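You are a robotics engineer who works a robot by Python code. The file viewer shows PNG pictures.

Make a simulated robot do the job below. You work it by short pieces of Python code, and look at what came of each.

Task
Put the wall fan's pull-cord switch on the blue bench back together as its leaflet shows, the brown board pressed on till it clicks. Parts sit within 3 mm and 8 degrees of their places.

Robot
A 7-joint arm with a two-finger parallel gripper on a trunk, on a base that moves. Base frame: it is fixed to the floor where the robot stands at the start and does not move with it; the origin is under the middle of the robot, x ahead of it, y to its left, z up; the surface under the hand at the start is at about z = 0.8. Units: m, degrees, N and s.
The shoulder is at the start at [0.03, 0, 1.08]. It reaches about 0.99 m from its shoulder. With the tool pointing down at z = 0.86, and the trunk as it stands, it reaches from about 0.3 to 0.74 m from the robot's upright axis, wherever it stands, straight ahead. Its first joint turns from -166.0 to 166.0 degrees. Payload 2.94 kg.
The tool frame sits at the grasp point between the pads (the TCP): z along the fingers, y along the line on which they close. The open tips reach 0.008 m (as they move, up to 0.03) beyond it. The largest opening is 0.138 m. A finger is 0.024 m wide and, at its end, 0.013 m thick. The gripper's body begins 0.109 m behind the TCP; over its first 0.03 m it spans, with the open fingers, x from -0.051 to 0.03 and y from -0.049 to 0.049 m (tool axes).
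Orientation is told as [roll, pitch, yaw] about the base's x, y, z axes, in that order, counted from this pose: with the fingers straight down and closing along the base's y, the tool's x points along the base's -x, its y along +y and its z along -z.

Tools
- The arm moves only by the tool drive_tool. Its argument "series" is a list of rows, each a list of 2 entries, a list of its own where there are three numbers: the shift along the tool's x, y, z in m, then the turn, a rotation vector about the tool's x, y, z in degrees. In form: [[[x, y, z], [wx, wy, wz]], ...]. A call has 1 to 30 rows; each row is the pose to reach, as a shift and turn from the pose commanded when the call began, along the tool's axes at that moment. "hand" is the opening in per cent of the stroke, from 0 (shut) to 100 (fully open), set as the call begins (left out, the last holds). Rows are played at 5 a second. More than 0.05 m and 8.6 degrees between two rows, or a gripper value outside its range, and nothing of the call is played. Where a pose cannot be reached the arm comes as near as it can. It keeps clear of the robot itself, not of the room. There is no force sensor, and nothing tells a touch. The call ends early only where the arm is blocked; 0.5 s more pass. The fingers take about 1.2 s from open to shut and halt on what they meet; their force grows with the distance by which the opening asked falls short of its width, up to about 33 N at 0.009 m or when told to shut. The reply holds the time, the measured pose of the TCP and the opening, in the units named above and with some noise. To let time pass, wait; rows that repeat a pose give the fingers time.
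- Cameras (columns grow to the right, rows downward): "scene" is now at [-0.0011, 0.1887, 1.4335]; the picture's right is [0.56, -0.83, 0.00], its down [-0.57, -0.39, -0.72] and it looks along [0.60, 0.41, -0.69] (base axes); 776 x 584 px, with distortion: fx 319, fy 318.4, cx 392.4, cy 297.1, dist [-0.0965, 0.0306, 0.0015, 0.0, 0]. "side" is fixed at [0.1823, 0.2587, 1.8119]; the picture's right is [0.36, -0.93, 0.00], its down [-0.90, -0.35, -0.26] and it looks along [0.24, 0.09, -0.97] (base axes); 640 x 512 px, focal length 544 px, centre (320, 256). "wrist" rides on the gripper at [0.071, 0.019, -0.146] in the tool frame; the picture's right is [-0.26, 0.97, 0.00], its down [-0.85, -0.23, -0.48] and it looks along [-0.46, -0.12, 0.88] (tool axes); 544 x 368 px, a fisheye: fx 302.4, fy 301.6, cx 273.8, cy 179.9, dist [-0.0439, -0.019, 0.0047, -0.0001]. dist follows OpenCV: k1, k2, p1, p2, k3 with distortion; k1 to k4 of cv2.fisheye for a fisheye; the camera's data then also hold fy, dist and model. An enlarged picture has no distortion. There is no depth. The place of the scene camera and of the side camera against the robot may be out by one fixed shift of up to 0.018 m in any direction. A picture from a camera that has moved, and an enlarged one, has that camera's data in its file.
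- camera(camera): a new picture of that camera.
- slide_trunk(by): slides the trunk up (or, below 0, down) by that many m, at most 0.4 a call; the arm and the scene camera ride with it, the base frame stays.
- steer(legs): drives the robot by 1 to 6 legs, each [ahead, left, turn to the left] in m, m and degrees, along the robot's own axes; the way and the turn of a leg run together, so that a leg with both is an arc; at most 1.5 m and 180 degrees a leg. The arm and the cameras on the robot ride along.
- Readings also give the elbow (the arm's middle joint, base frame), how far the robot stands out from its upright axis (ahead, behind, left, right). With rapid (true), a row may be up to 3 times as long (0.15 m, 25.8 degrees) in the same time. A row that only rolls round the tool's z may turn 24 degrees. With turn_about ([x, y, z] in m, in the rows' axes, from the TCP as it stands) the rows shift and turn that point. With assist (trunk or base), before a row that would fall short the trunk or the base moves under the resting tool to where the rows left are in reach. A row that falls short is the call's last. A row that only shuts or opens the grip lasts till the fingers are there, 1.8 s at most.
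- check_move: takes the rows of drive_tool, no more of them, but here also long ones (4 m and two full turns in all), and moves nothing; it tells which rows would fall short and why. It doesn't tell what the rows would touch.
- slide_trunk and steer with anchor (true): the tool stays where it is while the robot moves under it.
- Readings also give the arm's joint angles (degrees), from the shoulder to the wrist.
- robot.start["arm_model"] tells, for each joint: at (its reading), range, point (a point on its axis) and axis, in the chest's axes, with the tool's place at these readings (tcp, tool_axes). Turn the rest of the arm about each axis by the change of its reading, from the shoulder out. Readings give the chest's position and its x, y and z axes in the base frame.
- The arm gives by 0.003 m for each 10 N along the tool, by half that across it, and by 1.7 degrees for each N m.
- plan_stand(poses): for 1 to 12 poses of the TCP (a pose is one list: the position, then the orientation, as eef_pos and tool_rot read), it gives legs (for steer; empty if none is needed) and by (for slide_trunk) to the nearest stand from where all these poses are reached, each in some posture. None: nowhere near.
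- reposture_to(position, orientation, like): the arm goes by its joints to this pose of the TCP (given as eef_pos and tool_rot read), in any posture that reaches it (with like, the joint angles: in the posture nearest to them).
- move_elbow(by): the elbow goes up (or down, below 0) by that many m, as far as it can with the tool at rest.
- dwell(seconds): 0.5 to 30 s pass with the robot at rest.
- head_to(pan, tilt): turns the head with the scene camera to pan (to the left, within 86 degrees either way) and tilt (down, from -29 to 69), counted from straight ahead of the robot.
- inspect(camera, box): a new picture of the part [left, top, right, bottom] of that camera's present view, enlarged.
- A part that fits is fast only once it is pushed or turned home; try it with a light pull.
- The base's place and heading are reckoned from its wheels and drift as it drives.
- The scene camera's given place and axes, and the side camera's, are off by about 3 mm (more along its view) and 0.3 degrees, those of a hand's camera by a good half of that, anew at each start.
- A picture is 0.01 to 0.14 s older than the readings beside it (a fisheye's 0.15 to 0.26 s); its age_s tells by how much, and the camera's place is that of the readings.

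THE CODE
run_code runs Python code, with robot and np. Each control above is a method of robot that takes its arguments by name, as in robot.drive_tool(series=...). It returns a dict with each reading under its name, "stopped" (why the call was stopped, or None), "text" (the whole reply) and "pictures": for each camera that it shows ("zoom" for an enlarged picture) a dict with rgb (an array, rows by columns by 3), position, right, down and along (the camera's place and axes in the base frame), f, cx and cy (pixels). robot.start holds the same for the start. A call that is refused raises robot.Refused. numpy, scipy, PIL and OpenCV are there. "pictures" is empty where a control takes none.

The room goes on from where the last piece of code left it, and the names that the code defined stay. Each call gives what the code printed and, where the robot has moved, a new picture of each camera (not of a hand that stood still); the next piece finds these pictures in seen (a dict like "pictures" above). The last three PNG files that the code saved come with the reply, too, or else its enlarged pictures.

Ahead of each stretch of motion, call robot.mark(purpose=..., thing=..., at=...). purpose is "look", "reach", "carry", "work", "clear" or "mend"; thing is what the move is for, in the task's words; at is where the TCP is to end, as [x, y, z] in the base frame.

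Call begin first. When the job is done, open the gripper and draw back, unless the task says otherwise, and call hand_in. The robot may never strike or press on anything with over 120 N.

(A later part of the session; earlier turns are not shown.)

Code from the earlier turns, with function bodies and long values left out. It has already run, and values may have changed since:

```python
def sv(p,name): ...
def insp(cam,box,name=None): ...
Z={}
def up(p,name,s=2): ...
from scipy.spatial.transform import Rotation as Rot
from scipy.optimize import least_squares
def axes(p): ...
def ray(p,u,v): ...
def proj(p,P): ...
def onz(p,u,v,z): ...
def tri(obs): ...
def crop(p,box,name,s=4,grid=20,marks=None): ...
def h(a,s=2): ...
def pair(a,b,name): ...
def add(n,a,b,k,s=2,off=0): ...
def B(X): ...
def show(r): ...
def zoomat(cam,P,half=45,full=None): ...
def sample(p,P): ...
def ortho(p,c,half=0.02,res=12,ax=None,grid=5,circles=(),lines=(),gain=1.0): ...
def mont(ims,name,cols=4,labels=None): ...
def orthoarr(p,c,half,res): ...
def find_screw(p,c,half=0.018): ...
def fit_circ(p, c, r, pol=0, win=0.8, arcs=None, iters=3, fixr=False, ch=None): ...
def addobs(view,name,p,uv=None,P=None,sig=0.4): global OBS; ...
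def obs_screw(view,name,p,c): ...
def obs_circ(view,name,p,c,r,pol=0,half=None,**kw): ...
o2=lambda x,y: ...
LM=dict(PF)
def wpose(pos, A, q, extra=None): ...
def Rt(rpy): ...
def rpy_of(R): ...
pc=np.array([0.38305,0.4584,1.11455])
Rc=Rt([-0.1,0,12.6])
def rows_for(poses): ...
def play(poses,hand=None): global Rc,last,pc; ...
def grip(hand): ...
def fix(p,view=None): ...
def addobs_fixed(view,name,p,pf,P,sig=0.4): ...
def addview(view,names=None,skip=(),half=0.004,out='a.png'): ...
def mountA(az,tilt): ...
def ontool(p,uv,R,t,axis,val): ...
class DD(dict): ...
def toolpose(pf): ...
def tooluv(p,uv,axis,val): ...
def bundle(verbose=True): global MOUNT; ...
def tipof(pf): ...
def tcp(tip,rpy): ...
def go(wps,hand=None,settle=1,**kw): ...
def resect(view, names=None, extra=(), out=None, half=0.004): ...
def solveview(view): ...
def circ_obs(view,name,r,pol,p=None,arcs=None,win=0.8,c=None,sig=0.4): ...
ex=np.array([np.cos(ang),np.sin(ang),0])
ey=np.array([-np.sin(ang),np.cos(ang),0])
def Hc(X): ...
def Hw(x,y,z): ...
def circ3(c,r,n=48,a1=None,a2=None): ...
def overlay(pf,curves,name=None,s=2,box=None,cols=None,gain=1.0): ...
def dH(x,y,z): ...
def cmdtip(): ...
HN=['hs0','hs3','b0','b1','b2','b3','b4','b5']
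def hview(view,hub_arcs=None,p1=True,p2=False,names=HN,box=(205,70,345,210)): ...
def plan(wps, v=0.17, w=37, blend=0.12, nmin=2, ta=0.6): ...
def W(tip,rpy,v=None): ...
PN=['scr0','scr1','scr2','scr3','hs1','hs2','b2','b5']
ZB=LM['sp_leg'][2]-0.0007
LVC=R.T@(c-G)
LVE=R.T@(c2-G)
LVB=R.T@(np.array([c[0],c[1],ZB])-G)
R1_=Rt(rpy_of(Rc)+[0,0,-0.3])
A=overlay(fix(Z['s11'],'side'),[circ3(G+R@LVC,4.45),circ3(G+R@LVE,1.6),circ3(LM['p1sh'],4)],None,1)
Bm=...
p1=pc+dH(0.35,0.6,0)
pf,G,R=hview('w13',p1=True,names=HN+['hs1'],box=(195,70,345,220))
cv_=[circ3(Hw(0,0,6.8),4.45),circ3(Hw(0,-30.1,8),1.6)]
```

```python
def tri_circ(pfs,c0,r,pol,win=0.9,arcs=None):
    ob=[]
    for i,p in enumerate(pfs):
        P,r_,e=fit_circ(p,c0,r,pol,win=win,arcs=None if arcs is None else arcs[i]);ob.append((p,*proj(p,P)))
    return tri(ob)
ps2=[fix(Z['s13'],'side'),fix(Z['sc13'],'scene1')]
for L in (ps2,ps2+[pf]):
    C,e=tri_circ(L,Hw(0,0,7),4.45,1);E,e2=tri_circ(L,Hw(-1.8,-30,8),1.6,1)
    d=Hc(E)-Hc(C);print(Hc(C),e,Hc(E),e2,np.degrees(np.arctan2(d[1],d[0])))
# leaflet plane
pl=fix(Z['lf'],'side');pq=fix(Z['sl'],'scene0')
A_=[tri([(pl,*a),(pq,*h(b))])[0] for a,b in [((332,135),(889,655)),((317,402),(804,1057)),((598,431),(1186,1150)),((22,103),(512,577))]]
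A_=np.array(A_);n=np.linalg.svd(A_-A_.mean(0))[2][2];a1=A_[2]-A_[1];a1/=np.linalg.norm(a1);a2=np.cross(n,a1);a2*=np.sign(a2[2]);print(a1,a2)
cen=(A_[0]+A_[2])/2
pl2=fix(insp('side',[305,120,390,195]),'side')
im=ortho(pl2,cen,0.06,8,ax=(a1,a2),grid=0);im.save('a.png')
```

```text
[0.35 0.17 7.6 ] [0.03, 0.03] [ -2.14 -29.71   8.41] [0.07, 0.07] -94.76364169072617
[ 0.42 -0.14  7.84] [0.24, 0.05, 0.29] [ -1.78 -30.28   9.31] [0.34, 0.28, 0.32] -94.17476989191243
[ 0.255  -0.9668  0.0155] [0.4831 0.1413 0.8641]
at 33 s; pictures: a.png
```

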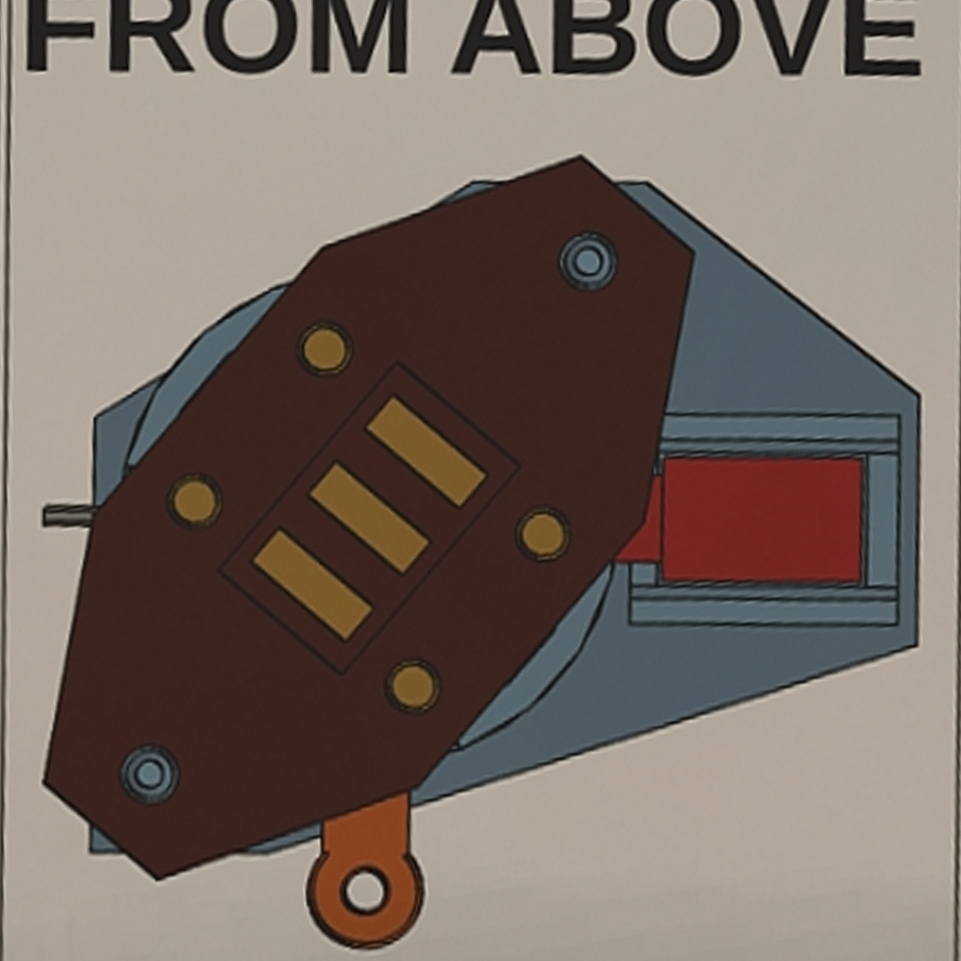

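```python
for k in ['rt_pin','rt_a','rt_b','rt_c','rt_d','rt_b2','rt_b2b']: print(k,LM[k],Hc(LM[k]),(LM[k][2]-ZB)*1e3)
RC=(LM['rt_a']+LM['rt_b']+LM['rt_c']+LM['rt_d'])/4;print(RC)
v=(LM['rt_b']-LM['rt_a'])+(LM['rt_d']-LM['rt_c']);u=(LM['rt_a']-LM['rt_c'])+(LM['rt_b']-LM['rt_d'])
print(np.degrees(np.arctan2(v@ey,v@ex)),np.degrees(np.arctan2(u@ey,u@ex))-90)
zt=LM['rt_b2b'][2]
cv_=[circ3([RC[0],RC[1],zt],11.9),circ3([RC[0],RC[1],zt-0.010],11.9),circ3([RC[0],RC[1],ZB],9)]
mont([overlay(fix(Z['p_side4'],'side'),cv_,None,1),overlay(fix(Z['p_scene4'],'scene0'),cv_,None,1)],'a.png',2)
Z['s14']=insp('side',[138,182,200,232]);Z['sc14']=insp('scene',[295,275,340,310])
L=[fix(Z['s14'],'side'),fix(Z['sc14'],'scene1')]
C,e=tri_circ(L,Hw(0,0,7.5),4.45,1);E,e2=tri_circ(L,Hw(-2.1,-30,8.4),1.6,1)
d=Hc(E)-Hc(C);print(Hc(C),e,Hc(E),e2,np.degrees(np.arctan2(d[1],d[0])))
```

```text
rt_pin [0.528  0.2405 0.8765] [430.58  47.26   1.24] 67.0635479654661
rt_a [0.5318 0.2462 0.8752] [425.85  52.24  -0.08] 65.749119063909
rt_b [0.5336 0.2366 0.875 ] [435.61  51.9   -0.33] 65.49588472278656
rt_c [0.5225 0.2441 0.8749] [425.86  42.72  -0.35] 65.4824052485391
rt_d [0.5245 0.2346 0.8747] [435.54  42.65  -0.61] 65.22082702160836
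rt_b2 [0.5346 0.2308 0.8756] [441.41  51.72   0.28] 66.10918436110514
rt_b2b [0.5346 0.2306 0.8729] [441.68  51.61  -2.34] 63.48345685691559
[0.5281 0.2404 0.875 ]
-1.182752378536793 -0.16084275574398532
[0.35 0.17 7.6 ] [0.03, 0.03] [ -2.14 -29.71   8.41] [0.07, 0.07] -94.76364169072617
at 33 s; pictures: a.png
```

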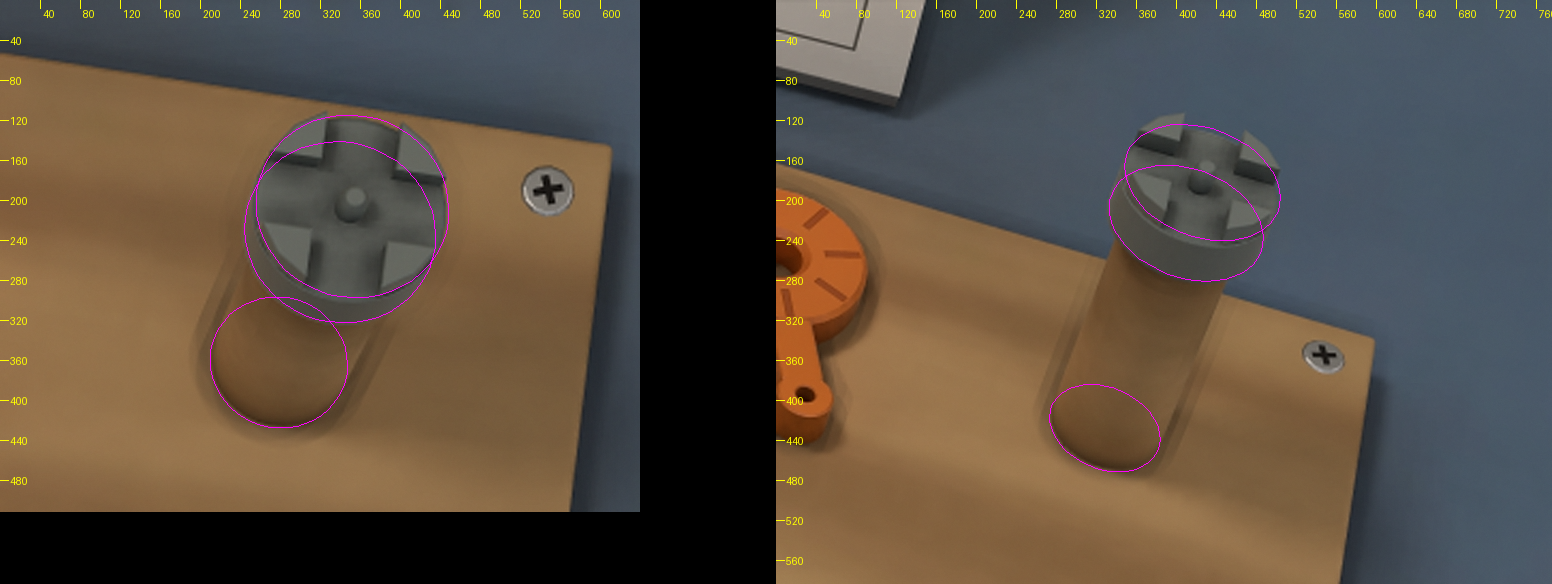

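```python
g0=cmdtip();yawR=-62.7;y0=rpy_of(Rc)[2]
tg=np.array([RC[0],RC[1],0.8655])+np.array([0.0005,0.0003,0.0007])
robot.mark(purpose='reach',thing='grey rotor',at=tcp(tg,yawR)[0].tolist())
go([W(g0+[0,0,0.048],y0,0.12),W(g0+[0.012,-0.04,0.058],y0-8),W(tg+[-0.012,0.04,0.06],yawR+7),W(tg+[0,0,0.035],yawR,0.12),W(tg,yawR,0.055)],settle=2)
G,R=resect('w15',PN+['b1','b4'])
Z['w15_f']=insp('wrist',[215,95,325,205]);pf=fix(Z['w15_f'],'w15')
print('rotor in tip frame',R.T@(RC-G)*1e3,G)
overlay(pf,[circ3([RC[0],RC[1],0.872],11.9),circ3([RC[0],RC[1],0.8627],11.9)]+[LM[k] for k in ['rt_pin','rt_a','rt_b','rt_c','rt_d']],'a.png',2,gain=1.3)
```

```text
t 37.5 stopped None eef [0.5279, 0.2402, 0.8965] [0.1, 0.0, -62.6] w 0.0365 err mm [-0.7 -0.5  0.6] j [9.5, 41.4, -26.5, 86.2, 20.7, 57.3, 33.6] chest z 1.0798
['scr1 0.31 False', 'scr3 0.85 True']
w15 corr [-0.87  0.32  0.11] [ 0.01  0.05 -0.03] res {'scr3': 0.1}
  tip [0.5276 0.2401 0.8656] [  0.09   0.1  -62.61] true-cmd mm [-1.03 -0.6  -0.59]
rotor in tip frame [ 0.0362  0.6254 -9.3432] [0.5276 0.2401 0.8656]
at 38 s; pictures: scene, wrist, side, a.png
```

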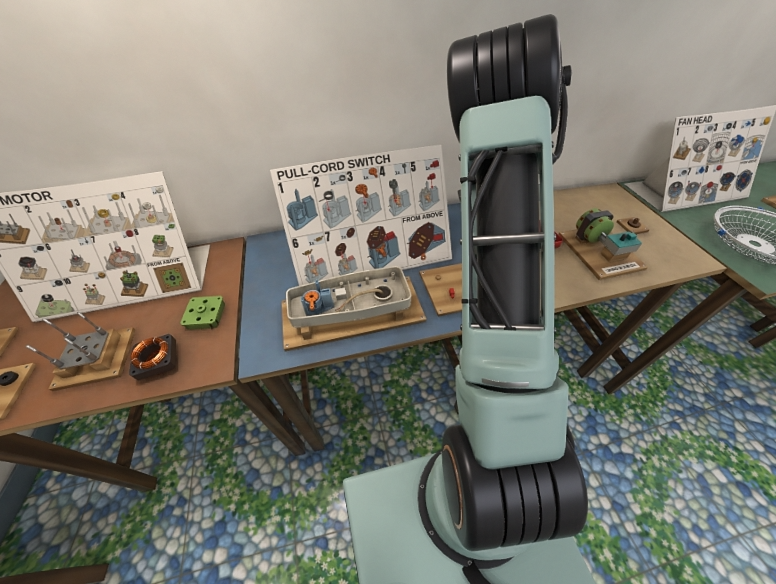

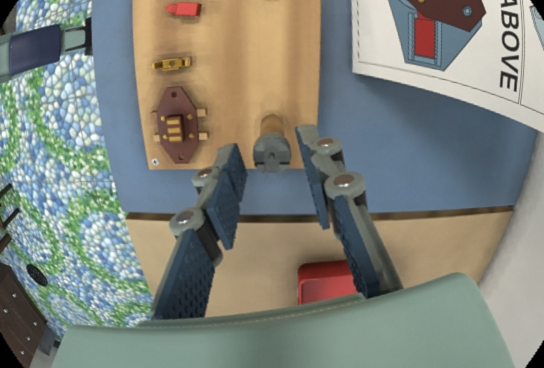

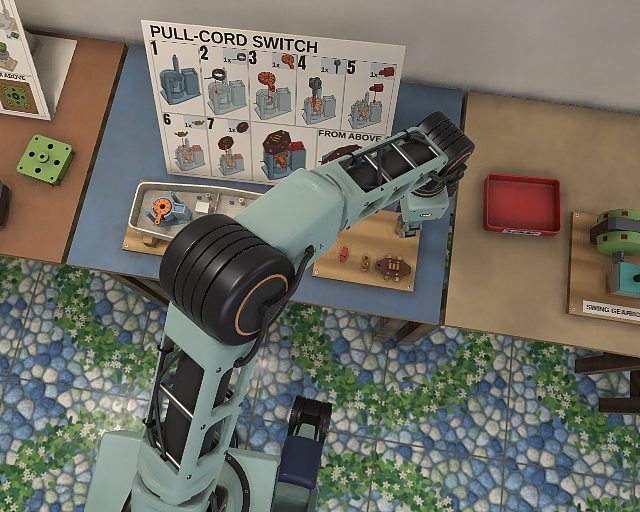

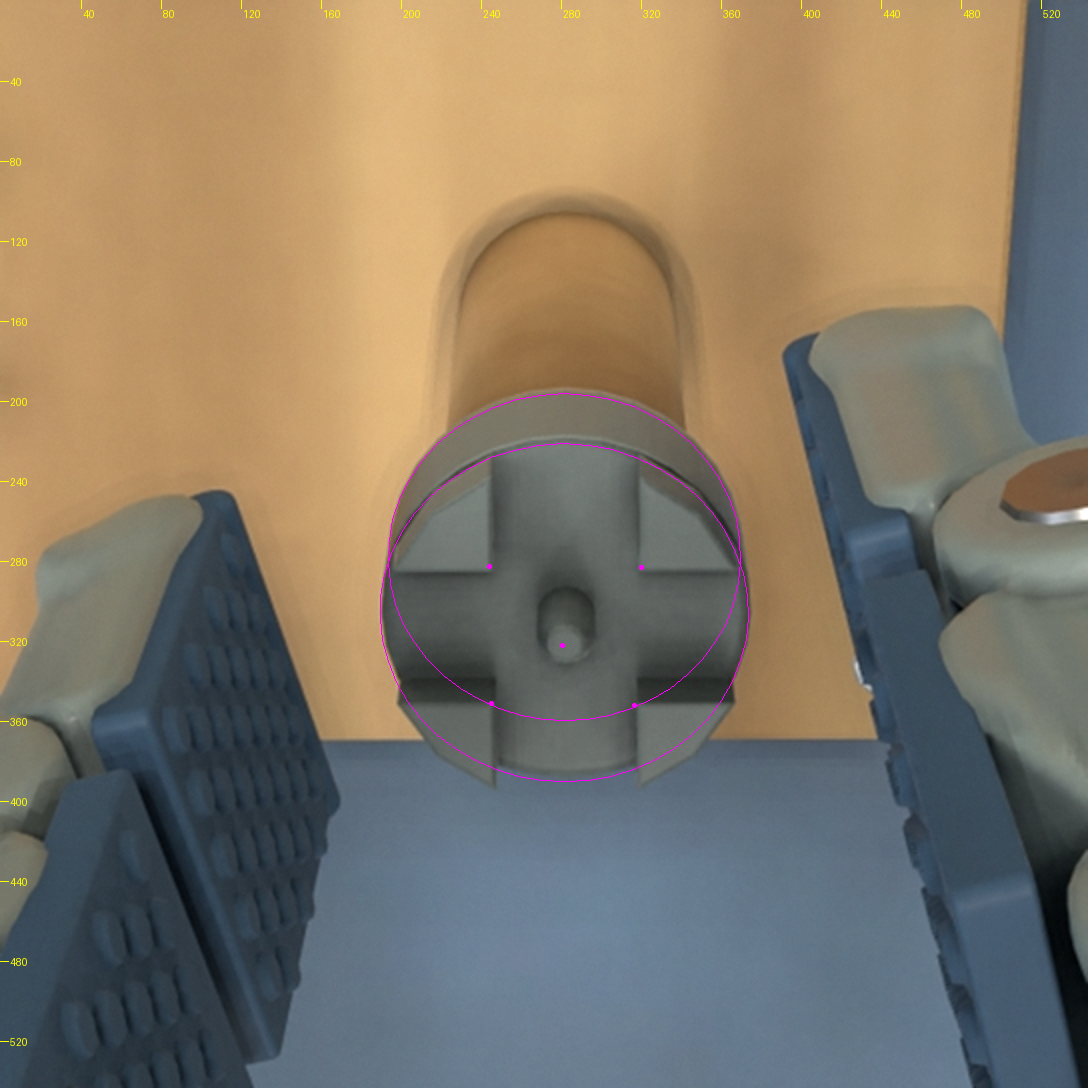

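```python
for k,uv in [('rt_c',(490,571)),('rt_a',(640,571)),('rt_d',(494,703)),('rt_b',(637,703)),('rt_pin',(566,643))]: addobs('w15',k,Z['w15_f'],h(uv),sig=0.6)
for k in ['pw_fl','ct_h','bd_h1','bd_h2','bd_s1']: Z['w15'+k]=zoomat('wrist',LM[k],45)
pf=fix(Z['w15ct_h'],'w15')
ims=[circ_obs('w15','bd_h1',2.3,0,p=Z['w15bd_h1']),circ_obs('w15','bd_h2',2.3,0,p=Z['w15bd_h2']),circ_obs('w15','ct_h',2.3,0,p=Z['w15ct_h'])]
for v,k in [('side','p_side3'),('scene0','p_scene3')]:
    ims+=[circ_obs(v,'bd_h1',2.3,0,p=Z[k],win=0.6),circ_obs(v,'bd_h2',2.3,0,p=Z[k],win=0.6)]
mont(ims,'b.png',4)
r=grip(12.5)
addview('w16',PN,out=None);solveview('w16')
circ_obs('w16','bd_h1',2.3,0);circ_obs('w16','bd_h2',2.3,0);circ_obs('w16','ct_h',2.3,0);G,R=solveview('w16')
Z['w16_f']=insp('wrist',[215,95,325,205]);pf=fix(Z['w16_f'],'w16')
overlay(pf,[circ3([RC[0],RC[1],0.872],11.9),circ3([RC[0],RC[1],0.8627],11.9)]+[LM[k] for k in ['rt_pin','rt_a','rt_b','rt_c','rt_d']],'a.png',2,gain=1.3)
```

```text
w15 bd_h1 off [0.29 0.08 0.  ] r 2.34 e 0.037
w15 bd_h2 off [0.07 0.1  0.  ] r 2.27 e 0.020
w15 ct_h off [0.28 0.14 0.  ] r 2.43 e 0.019
side bd_h1 off [0.02 0.02 0.  ] r 2.31 e 0.021
side bd_h2 off [-0.07 -0.06  0.  ] r 2.39 e 0.037
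scene0 bd_h1 off [0.02 0.02 0.  ] r 2.26 e 0.022
scene0 bd_h2 off [ 0.04 -0.03  0.  ] r 2.28 e 0.037
t 38.7 stopped None eef [0.5281, 0.2403, 0.8967] [0.1, 0.0, -62.6] w 0.024 err mm [-0.5 -0.4  0.8] j [9.5, 41.4, -26.5, 86.1, 20.7, 57.3, 33.6] chest z 1.0798
['scr1 0.32 False', 'scr3 0.85 True']
w16 corr [-0.97  0.22  0.18] [ 0.01  0.06 -0.03] res {'scr3': 0.1}
  tip [0.5276 0.2402 0.8659] [  0.08   0.1  -62.6 ] true-cmd mm [-1.03 -0.51 -0.31]
w16 bd_h1 off [0.27 0.07 0.  ] r 2.34 e 0.038
w16 bd_h2 off [0.05 0.1  0.  ] r 2.28 e 0.025
w16 ct_h off [0.27 0.12 0.  ] r 2.42 e 0.020
w16 corr [-1.39  0.03  0.25] [0.06 0.04 0.09] res {'scr3': 0.8, 'bd_h1': 0.9, 'bd_h2': 0.9, 'ct_h': 0.2}
  tip [0.5274 0.2402 0.8659] [  0.13   0.14 -62.49] true-cmd mm [-1.23 -0.49 -0.32]
at 39 s; pictures: scene, wrist, side, b.png, a.png
```

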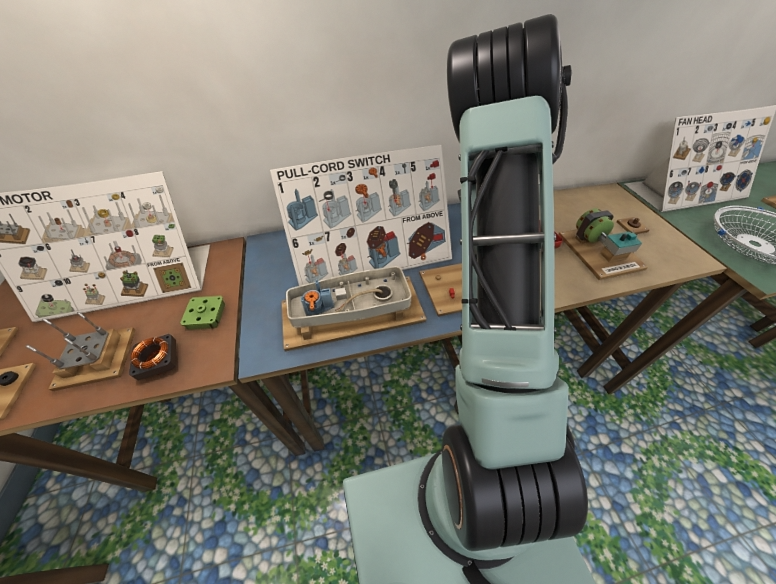

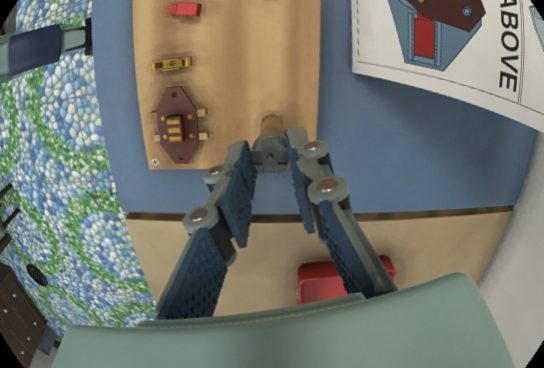

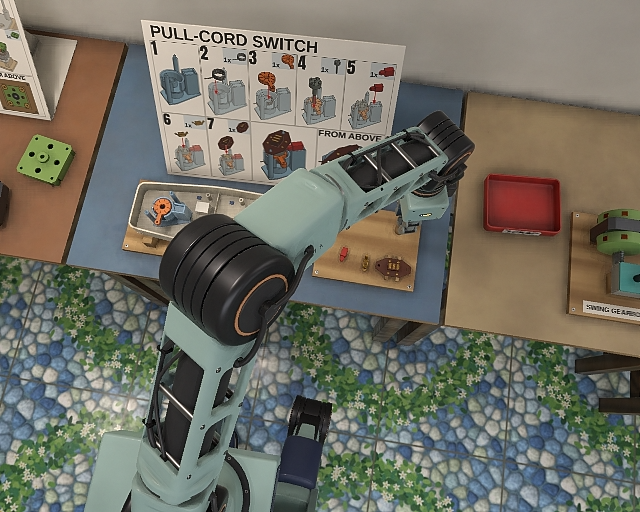

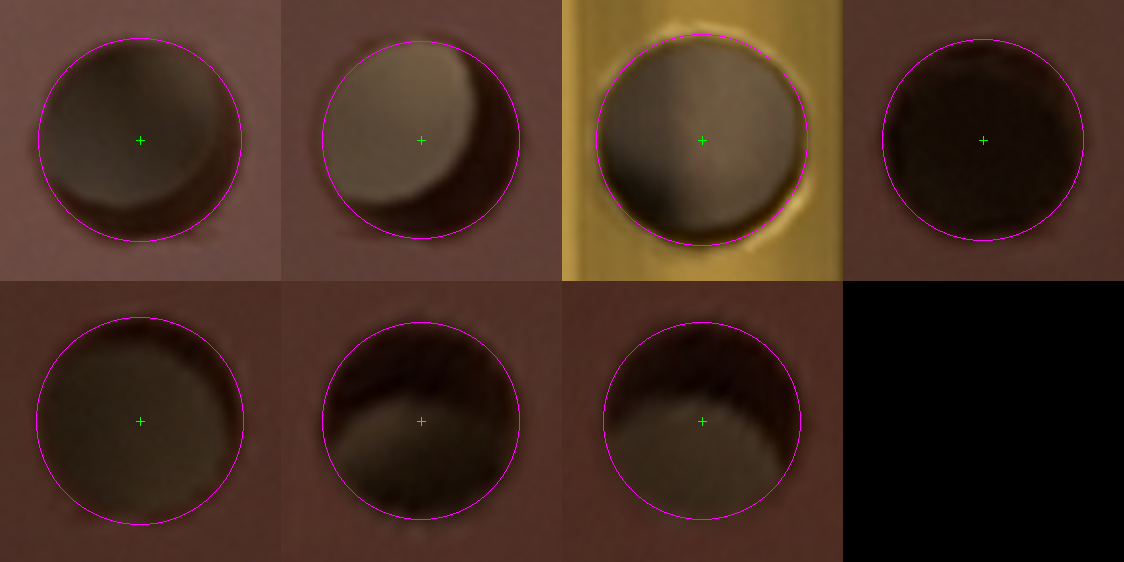

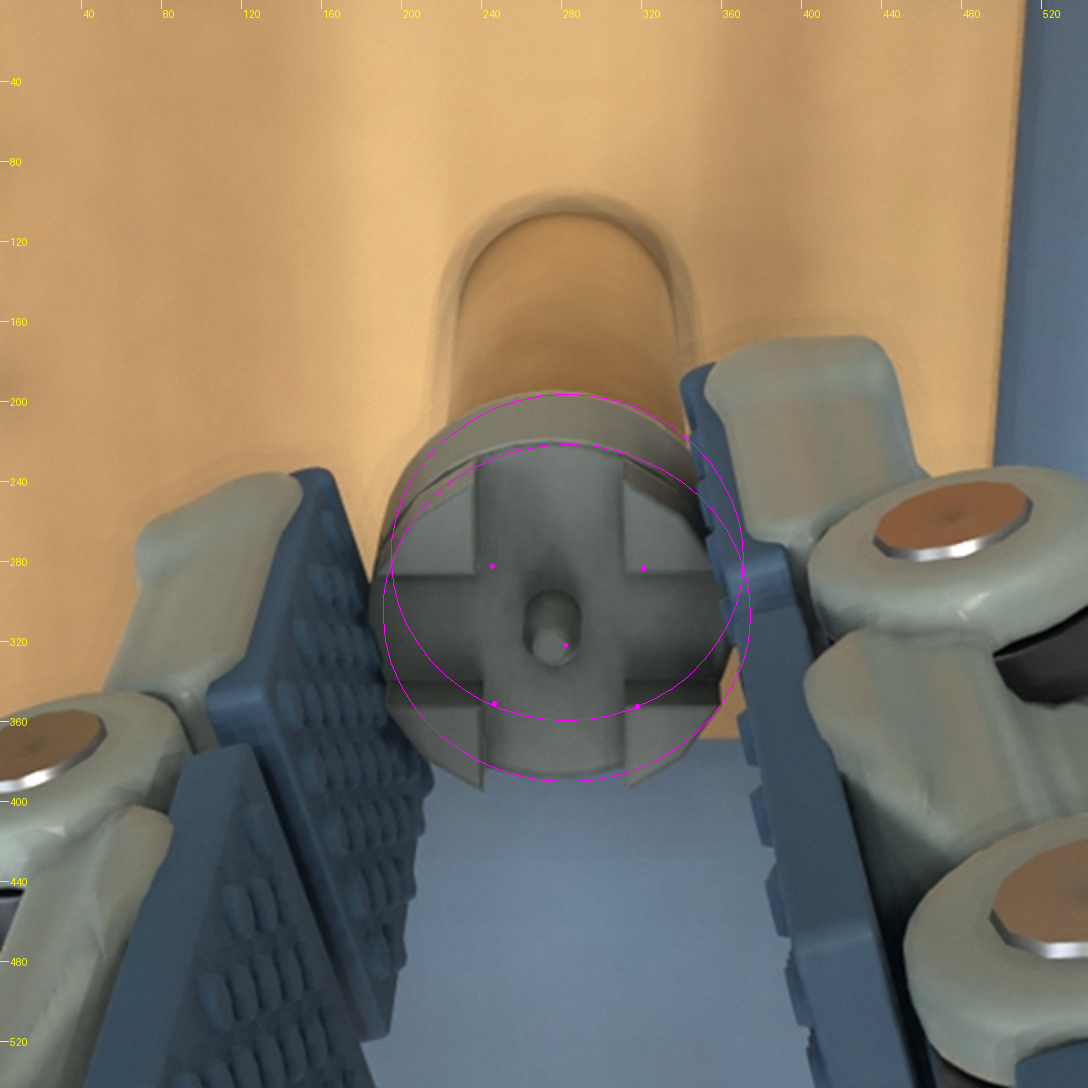

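```python
SD=bundle(False);HUB=LM['hub'].copy();ZB=LM['sp_leg'][2]-0.0007
pf=fix(Z['w16_f'],'w16');G,R=tipof(pf)
zl=np.mean([LM[k][2] for k in ['rt_a','rt_b','rt_c','rt_d']]);print('lug top',zl,'pin',LM['rt_pin'][2],ZB)
pts=np.array([onz(pf,*h(uv),zl) for uv in [(474,574),(626,575),(481,705),(625,706)]])
RLUG=(pts-G)@R;RPIN=R.T@(onz(pf,*h((550,646)),LM['rt_pin'][2])-G);print(RLUG*1e3,RLUG.mean(0)*1e3,RPIN*1e3)
RTC=RLUG.mean(0)
g0=cmdtip();yaw=-62.7
tg=Hw(0.2,0.1,72)+np.array([0.0013,0.0005,0.0006])
robot.mark(purpose='carry',thing='grey rotor',at=tcp(Hw(0,0,11),yaw)[0].tolist())
go([W(g0+dH(0,0.6,12),yaw,0.05),W(g0+dH(0,0.6,66),yaw,0.08),W(g0+dH(-35,-4,108),yaw),W(tg+dH(35,4,36),yaw),W(tg+dH(0,0,24),yaw,0.12),W(tg,yaw,0.06)],settle=2)
pf,G,R=hview('w17',p1=True,names=HN,box=(215,75,325,185))
overlay(pf,[circ3(Hw(0.35,0.17,7.6),4.45)]+[G+R@x for x in RLUG]+[np.array([G+R@(RTC+[0,0,s]) for s in np.arange(0,0.07,0.005)])],'a.png',2,gain=1.3)
Z['s17']=insp('side',[125,165,200,225]);Z['sc17']=insp('scene',[285,262,345,308]);pair(Z['s17'],Z['sc17'],'c.png')
```

```text
lug top 0.8749417731732501 pin 0.8761387403272847 0.8093495109568736
[[ 5.4617 -3.7574 -8.8826]
 [ 2.8788  5.497  -8.8734]
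 [-3.4679 -5.8755 -8.8984]
 [-5.9801  3.102  -8.8895]] [-0.2769 -0.2585 -8.886 ] [ -0.08    -0.2943 -10.0827]
t 44.0 stopped None eef [0.3911, 0.6525, 0.978] [0.1, 0.0, -62.6] w 0.024 err mm [-0.5  1.   0.3] j [-36.1, 23.2, -18.9, 98.7, 8.7, 59.4, 89.3] chest z 1.0798
['hs0 0.86 True', 'hs3 0.87 True', 'b0 0.40 False', 'b1 0.43 False', 'b2 0.93 True', 'b3 0.30 False', 'b4 0.37 False', 'b5 0.92 True']
w17 corr [-0.56 -0.74 -0.6 ] [-0.   -0.   -0.02] res {'hs0': 0.4, 'hs3': 0.2, 'b2': 0.2, 'b5': 0.4}
  tip [0.3909 0.6518 0.9477] [  0.15   0.07 -62.58] true-cmd mm [-0.67  0.34 -0.27]
w17 p1sh off [ 0.12 -0.03  0.  ] r 4.03 e 0.028
w17 corr [-0.88 -0.7  -0.65] [-0.01 -0.06 -0.  ] res {'hs0': 0.3, 'hs3': 0.3, 'b2': 0.1, 'b5': 0.2, 'p1sh': 0.4}
  tip [0.3908 0.6518 0.9477] [  0.19   0.04 -62.56] true-cmd mm [-0.82  0.36 -0.3 ]
tip H [-0.54  0.76 72.3 ] cmd H [-0.01  1.48 72.6 ]
at 44 s; pictures: scene, wrist, side, b.png, a.png, c.png
```

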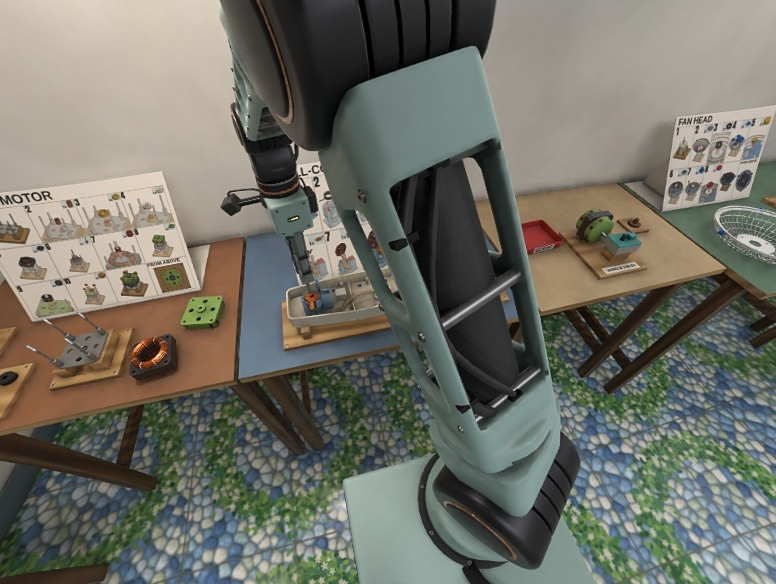

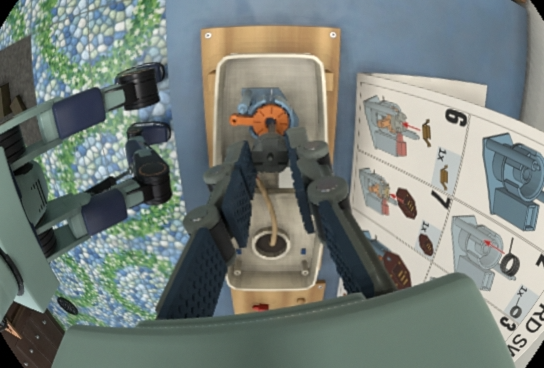

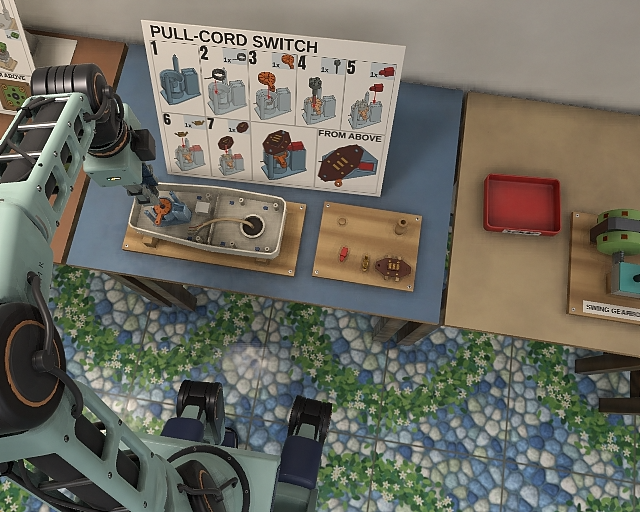

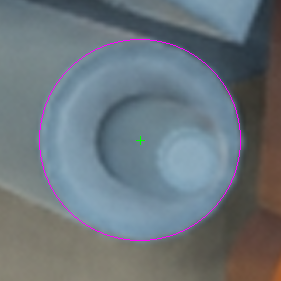

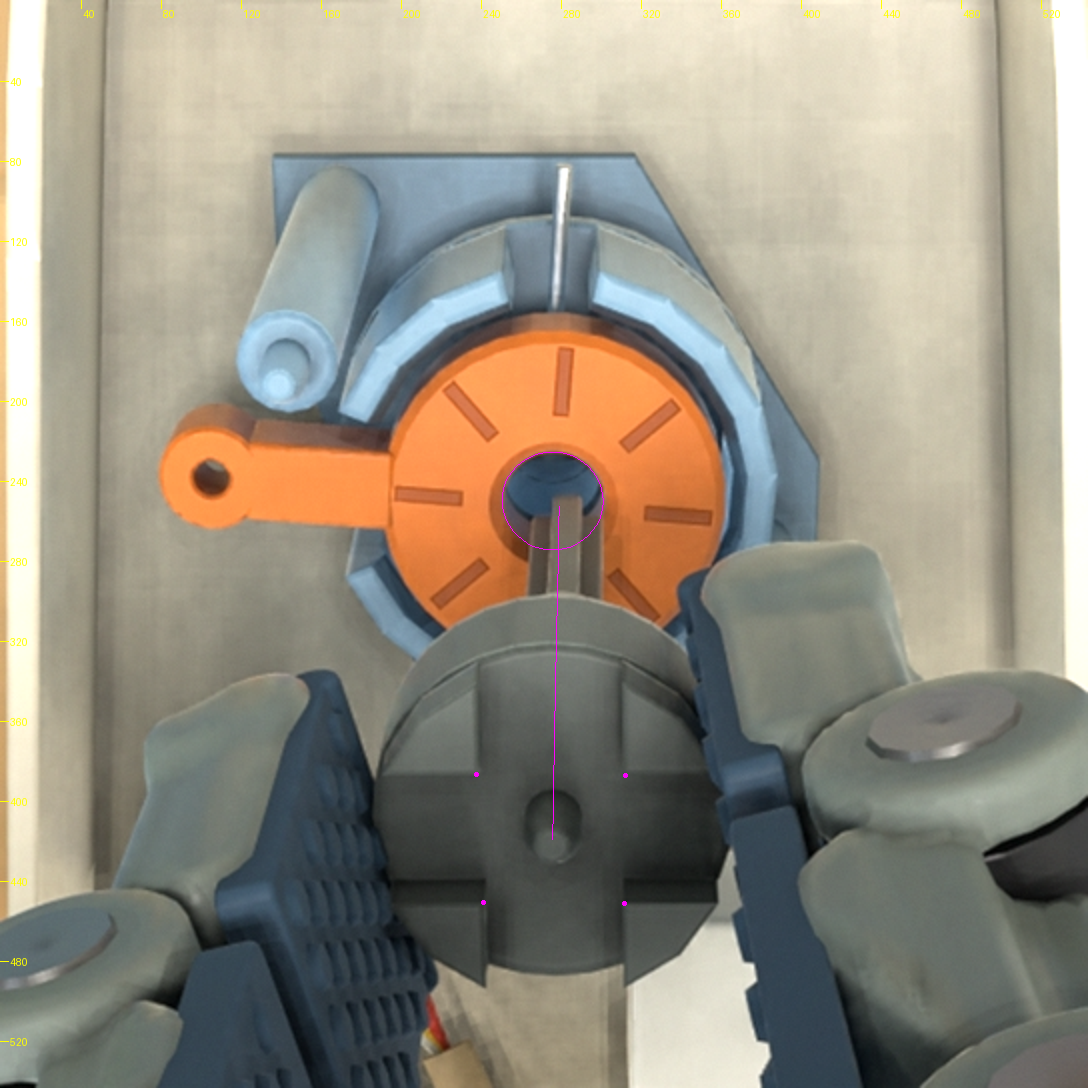

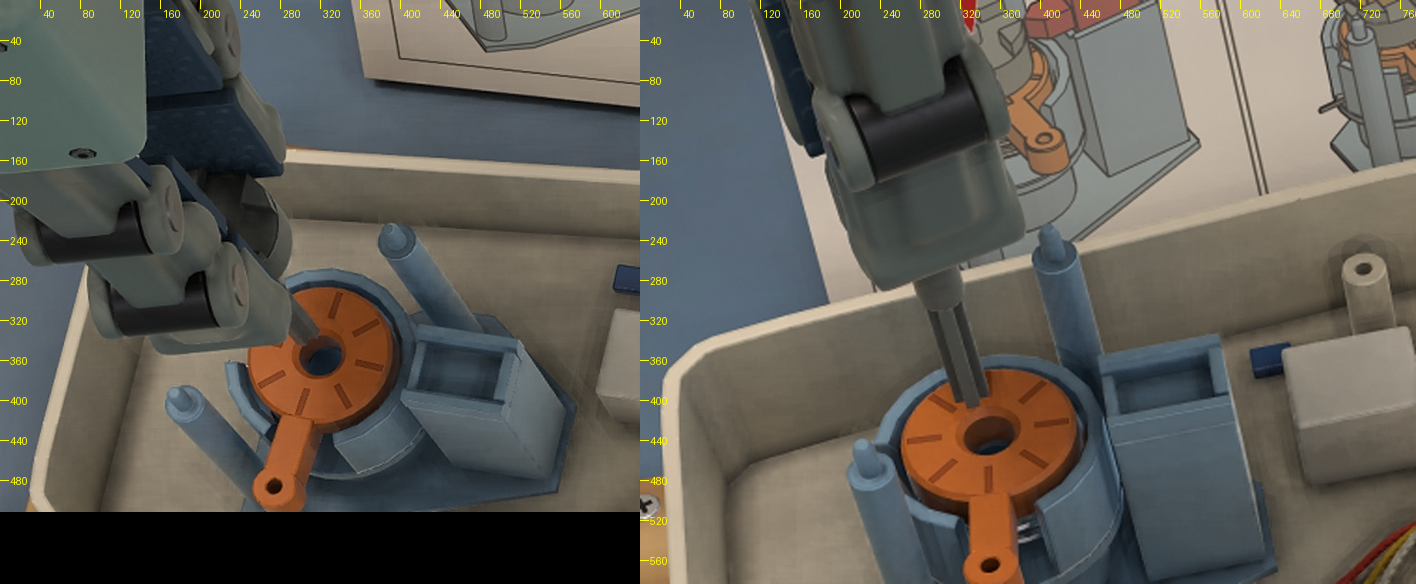

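```python
pq=fix(Z['sc17'],'scene1');ps_=fix(Z['s17'],'side')
L=[ps_,pq,pf]
C,e=tri_circ(L,Hw(0.35,0.17,7.6),4.45,1,arcs=[[(170,450)],None,[(100,290)]]);E,e2=tri_circ(L,Hw(-2.1,-30,8.4),1.6,1)
d=Hc(E)-Hc(C);print(Hc(C),e,Hc(E),e2,np.degrees(np.arctan2(d[1],d[0])))
print('leg',Hc(onz(pf,*h((565,167)),HUB[2]-0.0103)),Hc(onz(pf,*h((556,310)),HUB[2]-0.0103)))
def cross(c,a=3.1,b=1.15):
    q=[(a,b),(b,b),(b,a),(-b,a),(-b,b),(-a,b),(-a,-b),(-b,-b),(-b,-a),(b,-a),(b,-b),(a,-b),(a,b)]
    return np.array([c+dH(x,y,0) for x,y in q])
def f(q):
    c=Hw(*q[:3]);a=q[3];b=1.15
    return np.r_[proj(pf,c+dH(-a,-b,0))-h((553,496)),proj(pf,c+dH(-a,b,0))-h((583,496)),proj(pf,c+dH(-b,-a,0))-h((531,516)),proj(pq,c+dH(0,-a,0))-np.array([332,408])]
s=least_squares(f,[0,1,20,3.1]);print(s.x,s.fun);ST=Hw(*s.x[:3])
A=overlay(pq,[cross(ST,s.x[3]),circ3(C,4.45)],None,4,(270,290,400,470));B_=overlay(pf,[cross(ST,s.x[3])],None,4,(220,200,340,330),gain=1.3);C_=overlay(ps_,[cross(ST,s.x[3])],None,4,(270,290,370,400),gain=1.3)
mont([A,B_,C_],'a.png',3)
print('head centre',Hc(G+R@RTC))
```

```text
[0.32 0.22 7.57] [0.08, 0.04, 0.05] [ -2.1  -29.75   8.47] [0.07, 0.05, 0.03] -94.61647006790672
leg [-24.86   1.34 -10.3 ] [-12.06   0.48 -10.3 ]
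[-0.4811  1.4347 17.5872  2.9119] [-0.1402 -0.8666 -1.559  -0.8792  0.541  -0.7811  2.1234 -1.8639]
head centre [-0.19  0.55 81.19]
at 44 s; pictures: a.png
```

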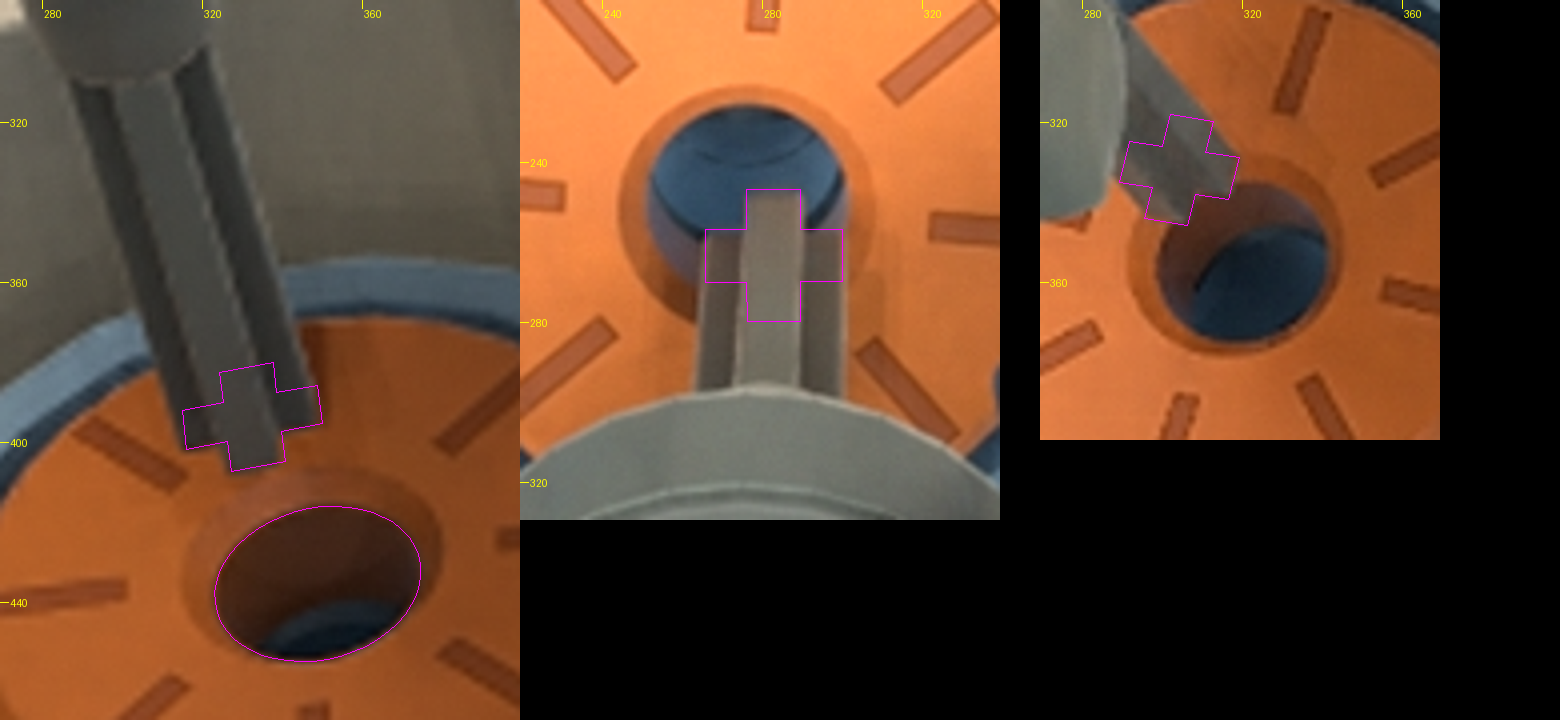

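```python
RST=R.T@(ST-G)
def correct(G,R,pt_tip,target,dR=None):
    # new commanded pose so that the held point pt_tip goes to target, the hand turned by dR (base axes)
    dR=np.eye(3) if dR is None else dR
    Gn=np.array(target)-dR@R@pt_tip
    Rn=dR@Rc;return cmdtip()+(Gn-G),rpy_of(Rn)
ax=R@(RST-RTC);ax/=np.linalg.norm(ax);w_=np.cross(ax,[0,0,-1]);dR=Rot.from_rotvec(w_).as_matrix();print(np.degrees(w_))
t1,e1=correct(G,R,RST,Hw(0.1,0.1,12),dR);print(Hc(t1),e1)
go([W(t1,e1,0.02),W(t1+dH(0,0,-8.5),e1,0.02)],settle=2)
pf,G,R=hview('w18',p1=True,names=HN,box=(215,75,325,185))
print('head',Hc(G+R@RTC),'end',Hc(G+R@RST))
overlay(pf,[circ3(Hw(0.35,0.17,7.6),4.45)]+[G+R@x for x in RLUG],'a.png',2,gain=1.3)
```

```text
[-0.4239  0.7219  0.    ]
[ 0.32  0.9  67.02] [ -0.8359  -0.0456 -62.6997]
t 45.9 stopped None eef [0.391, 0.6509, 0.964] [-0.5, -0.1, -62.6] w 0.024 err mm [-0.5 -0.3  0.4] j [-37.1, 24.7, -20.4, 99.3, 9.8, 58.3, 88.3] chest z 1.0799
['hs0 0.86 True', 'hs3 0.87 True', 'b0 0.44 False', 'b1 0.95 True', 'b2 0.93 True', 'b3 0.33 False', 'b4 0.42 False', 'b5 0.91 True']
w18 corr [-0.76 -0.07  0.56] [-0.03 -0.04  0.07] res {'hs0': 0.1, 'hs3': 0.3, 'b1': 0.3, 'b2': 0.8, 'b5': 0.9}
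  tip [0.3901 0.6505 0.9339] [ -0.53  -0.08 -62.57] true-cmd mm [-1.01 -0.51  0.  ]
w18 p1sh off [ 0.1  -0.09  0.  ] r 4.02 e 0.036
w18 corr [-1.03  0.06  0.46] [-0.05 -0.09  0.08] res {'hs0': 0.1, 'hs3': 0.2, 'b1': 0.4, 'b2': 0.6, 'b5': 0.8, 'p1sh': 0.3}
  tip [0.39   0.6506 0.9338] [ -0.5   -0.12 -62.56] true-cmd mm [-1.13 -0.45 -0.05]
tip H [ 0.52 -0.29 58.46] cmd H [ 0.32  0.9  58.52]
head [ 0.82 -0.4  67.35] end [ 0.9  -0.22  3.74]
at 46 s; pictures: scene, wrist, side, b.png, a.png
```

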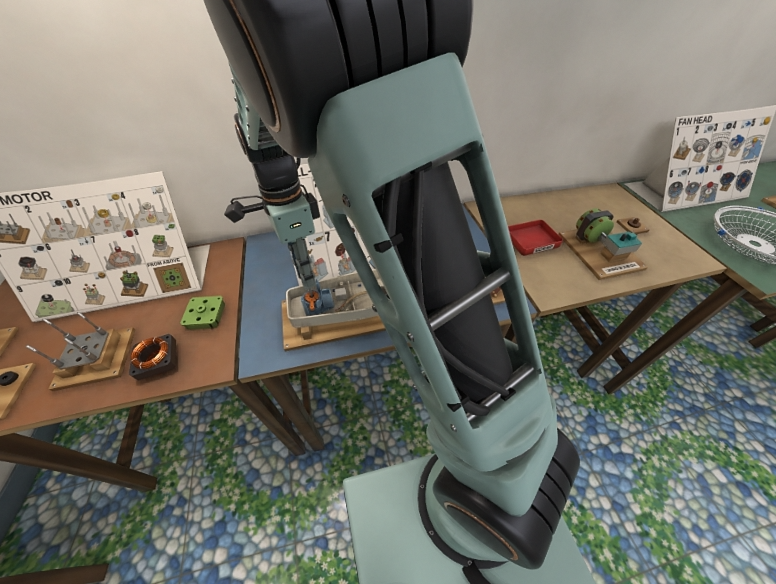

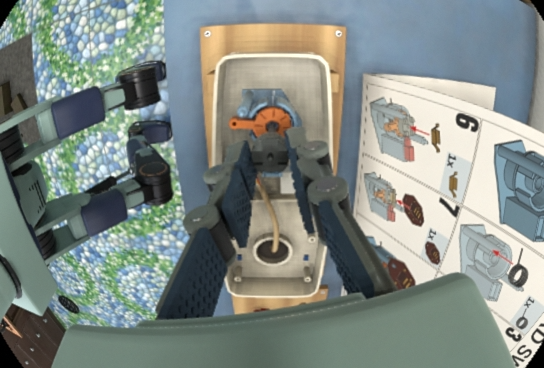

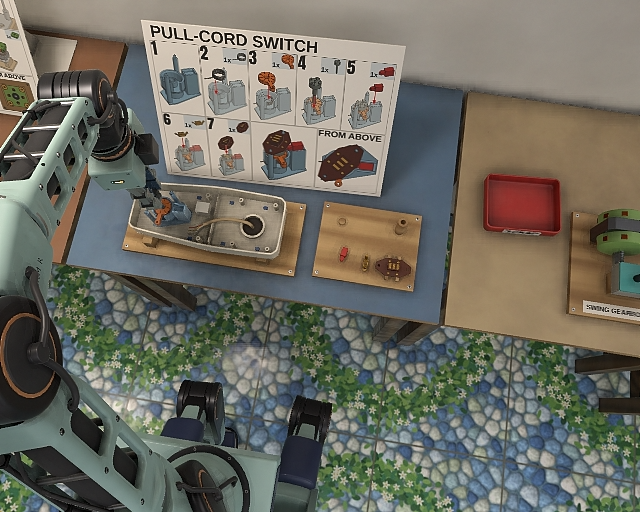

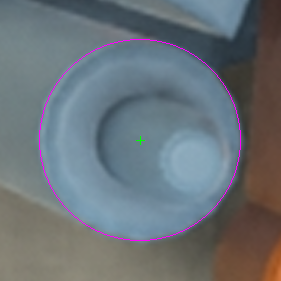

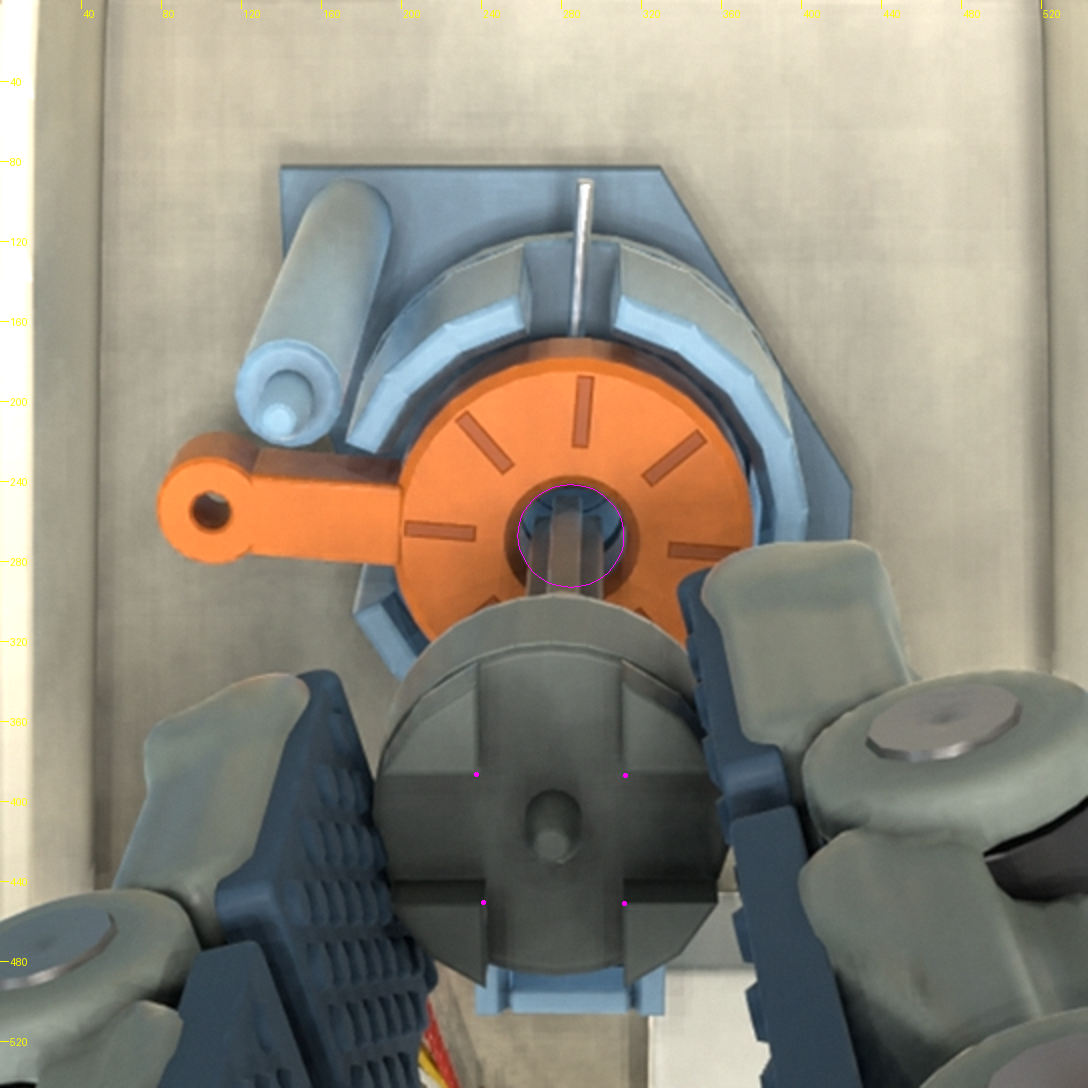

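```python
g0=cmdtip();e1=rpy_of(Rc)
go([W(g0+dH(-0.4,0.2,-1.5),e1,0.008),W(g0+dH(-0.4,0.2,-21),e1,0.022)],settle=2)
pf,G,R=hview('w19',p1=True,names=HN,box=(215,85,325,195))
print('head',Hc(G+R@RTC),'end',Hc(G+R@RST))
overlay(pf,[circ3(Hw(-2.1,-29.75,8.45),1.6)]+[G+R@x for x in RLUG],'a.png',2,gain=1.3)
```

```text
t 48.2 stopped None eef [0.3903, 0.6511, 0.943] [-0.5, -0.2, -62.6] w 0.0236 err mm [-1.3 -0.6  0.4] j [-36.7, 26.4, -19.9, 100.5, 10.6, 55.5, 87.8] chest z 1.0799
['hs0 0.86 True', 'hs3 0.87 True', 'b0 0.44 False', 'b1 0.95 True', 'b2 0.93 True', 'b3 0.49 False', 'b4 0.37 False', 'b5 0.92 True']
w19 corr [-0.17 -0.36 -0.26] [-0.02 -0.07  0.1 ] res {'hs0': 0.3, 'hs3': 0.5, 'b1': 0.4, 'b2': 0.4, 'b5': 0.7}
  tip [0.3907 0.6513 0.9126] [ -0.54  -0.1  -62.56] true-cmd mm [-0.52 -0.19 -0.3 ]
w19 p1sh off [ 0.11 -0.1   0.  ] r 4.02 e 0.039
w19 corr [-0.46 -0.23 -0.37] [-0.04 -0.13  0.12] res {'hs0': 0.2, 'hs3': 0.1, 'b1': 0.5, 'b2': 0.1, 'b5': 0.7, 'p1sh': 0.4}
  tip [0.3906 0.6513 0.9125] [ -0.51  -0.14 -62.54] true-cmd mm [-0.63 -0.13 -0.37]
tip H [-0.09  0.46 37.15] cmd H [-0.08  1.1  37.52]
head [ 0.2   0.35 46.04] end [  0.31   0.54 -17.57]
at 48 s; pictures: scene, wrist, side, b.png, a.png
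```

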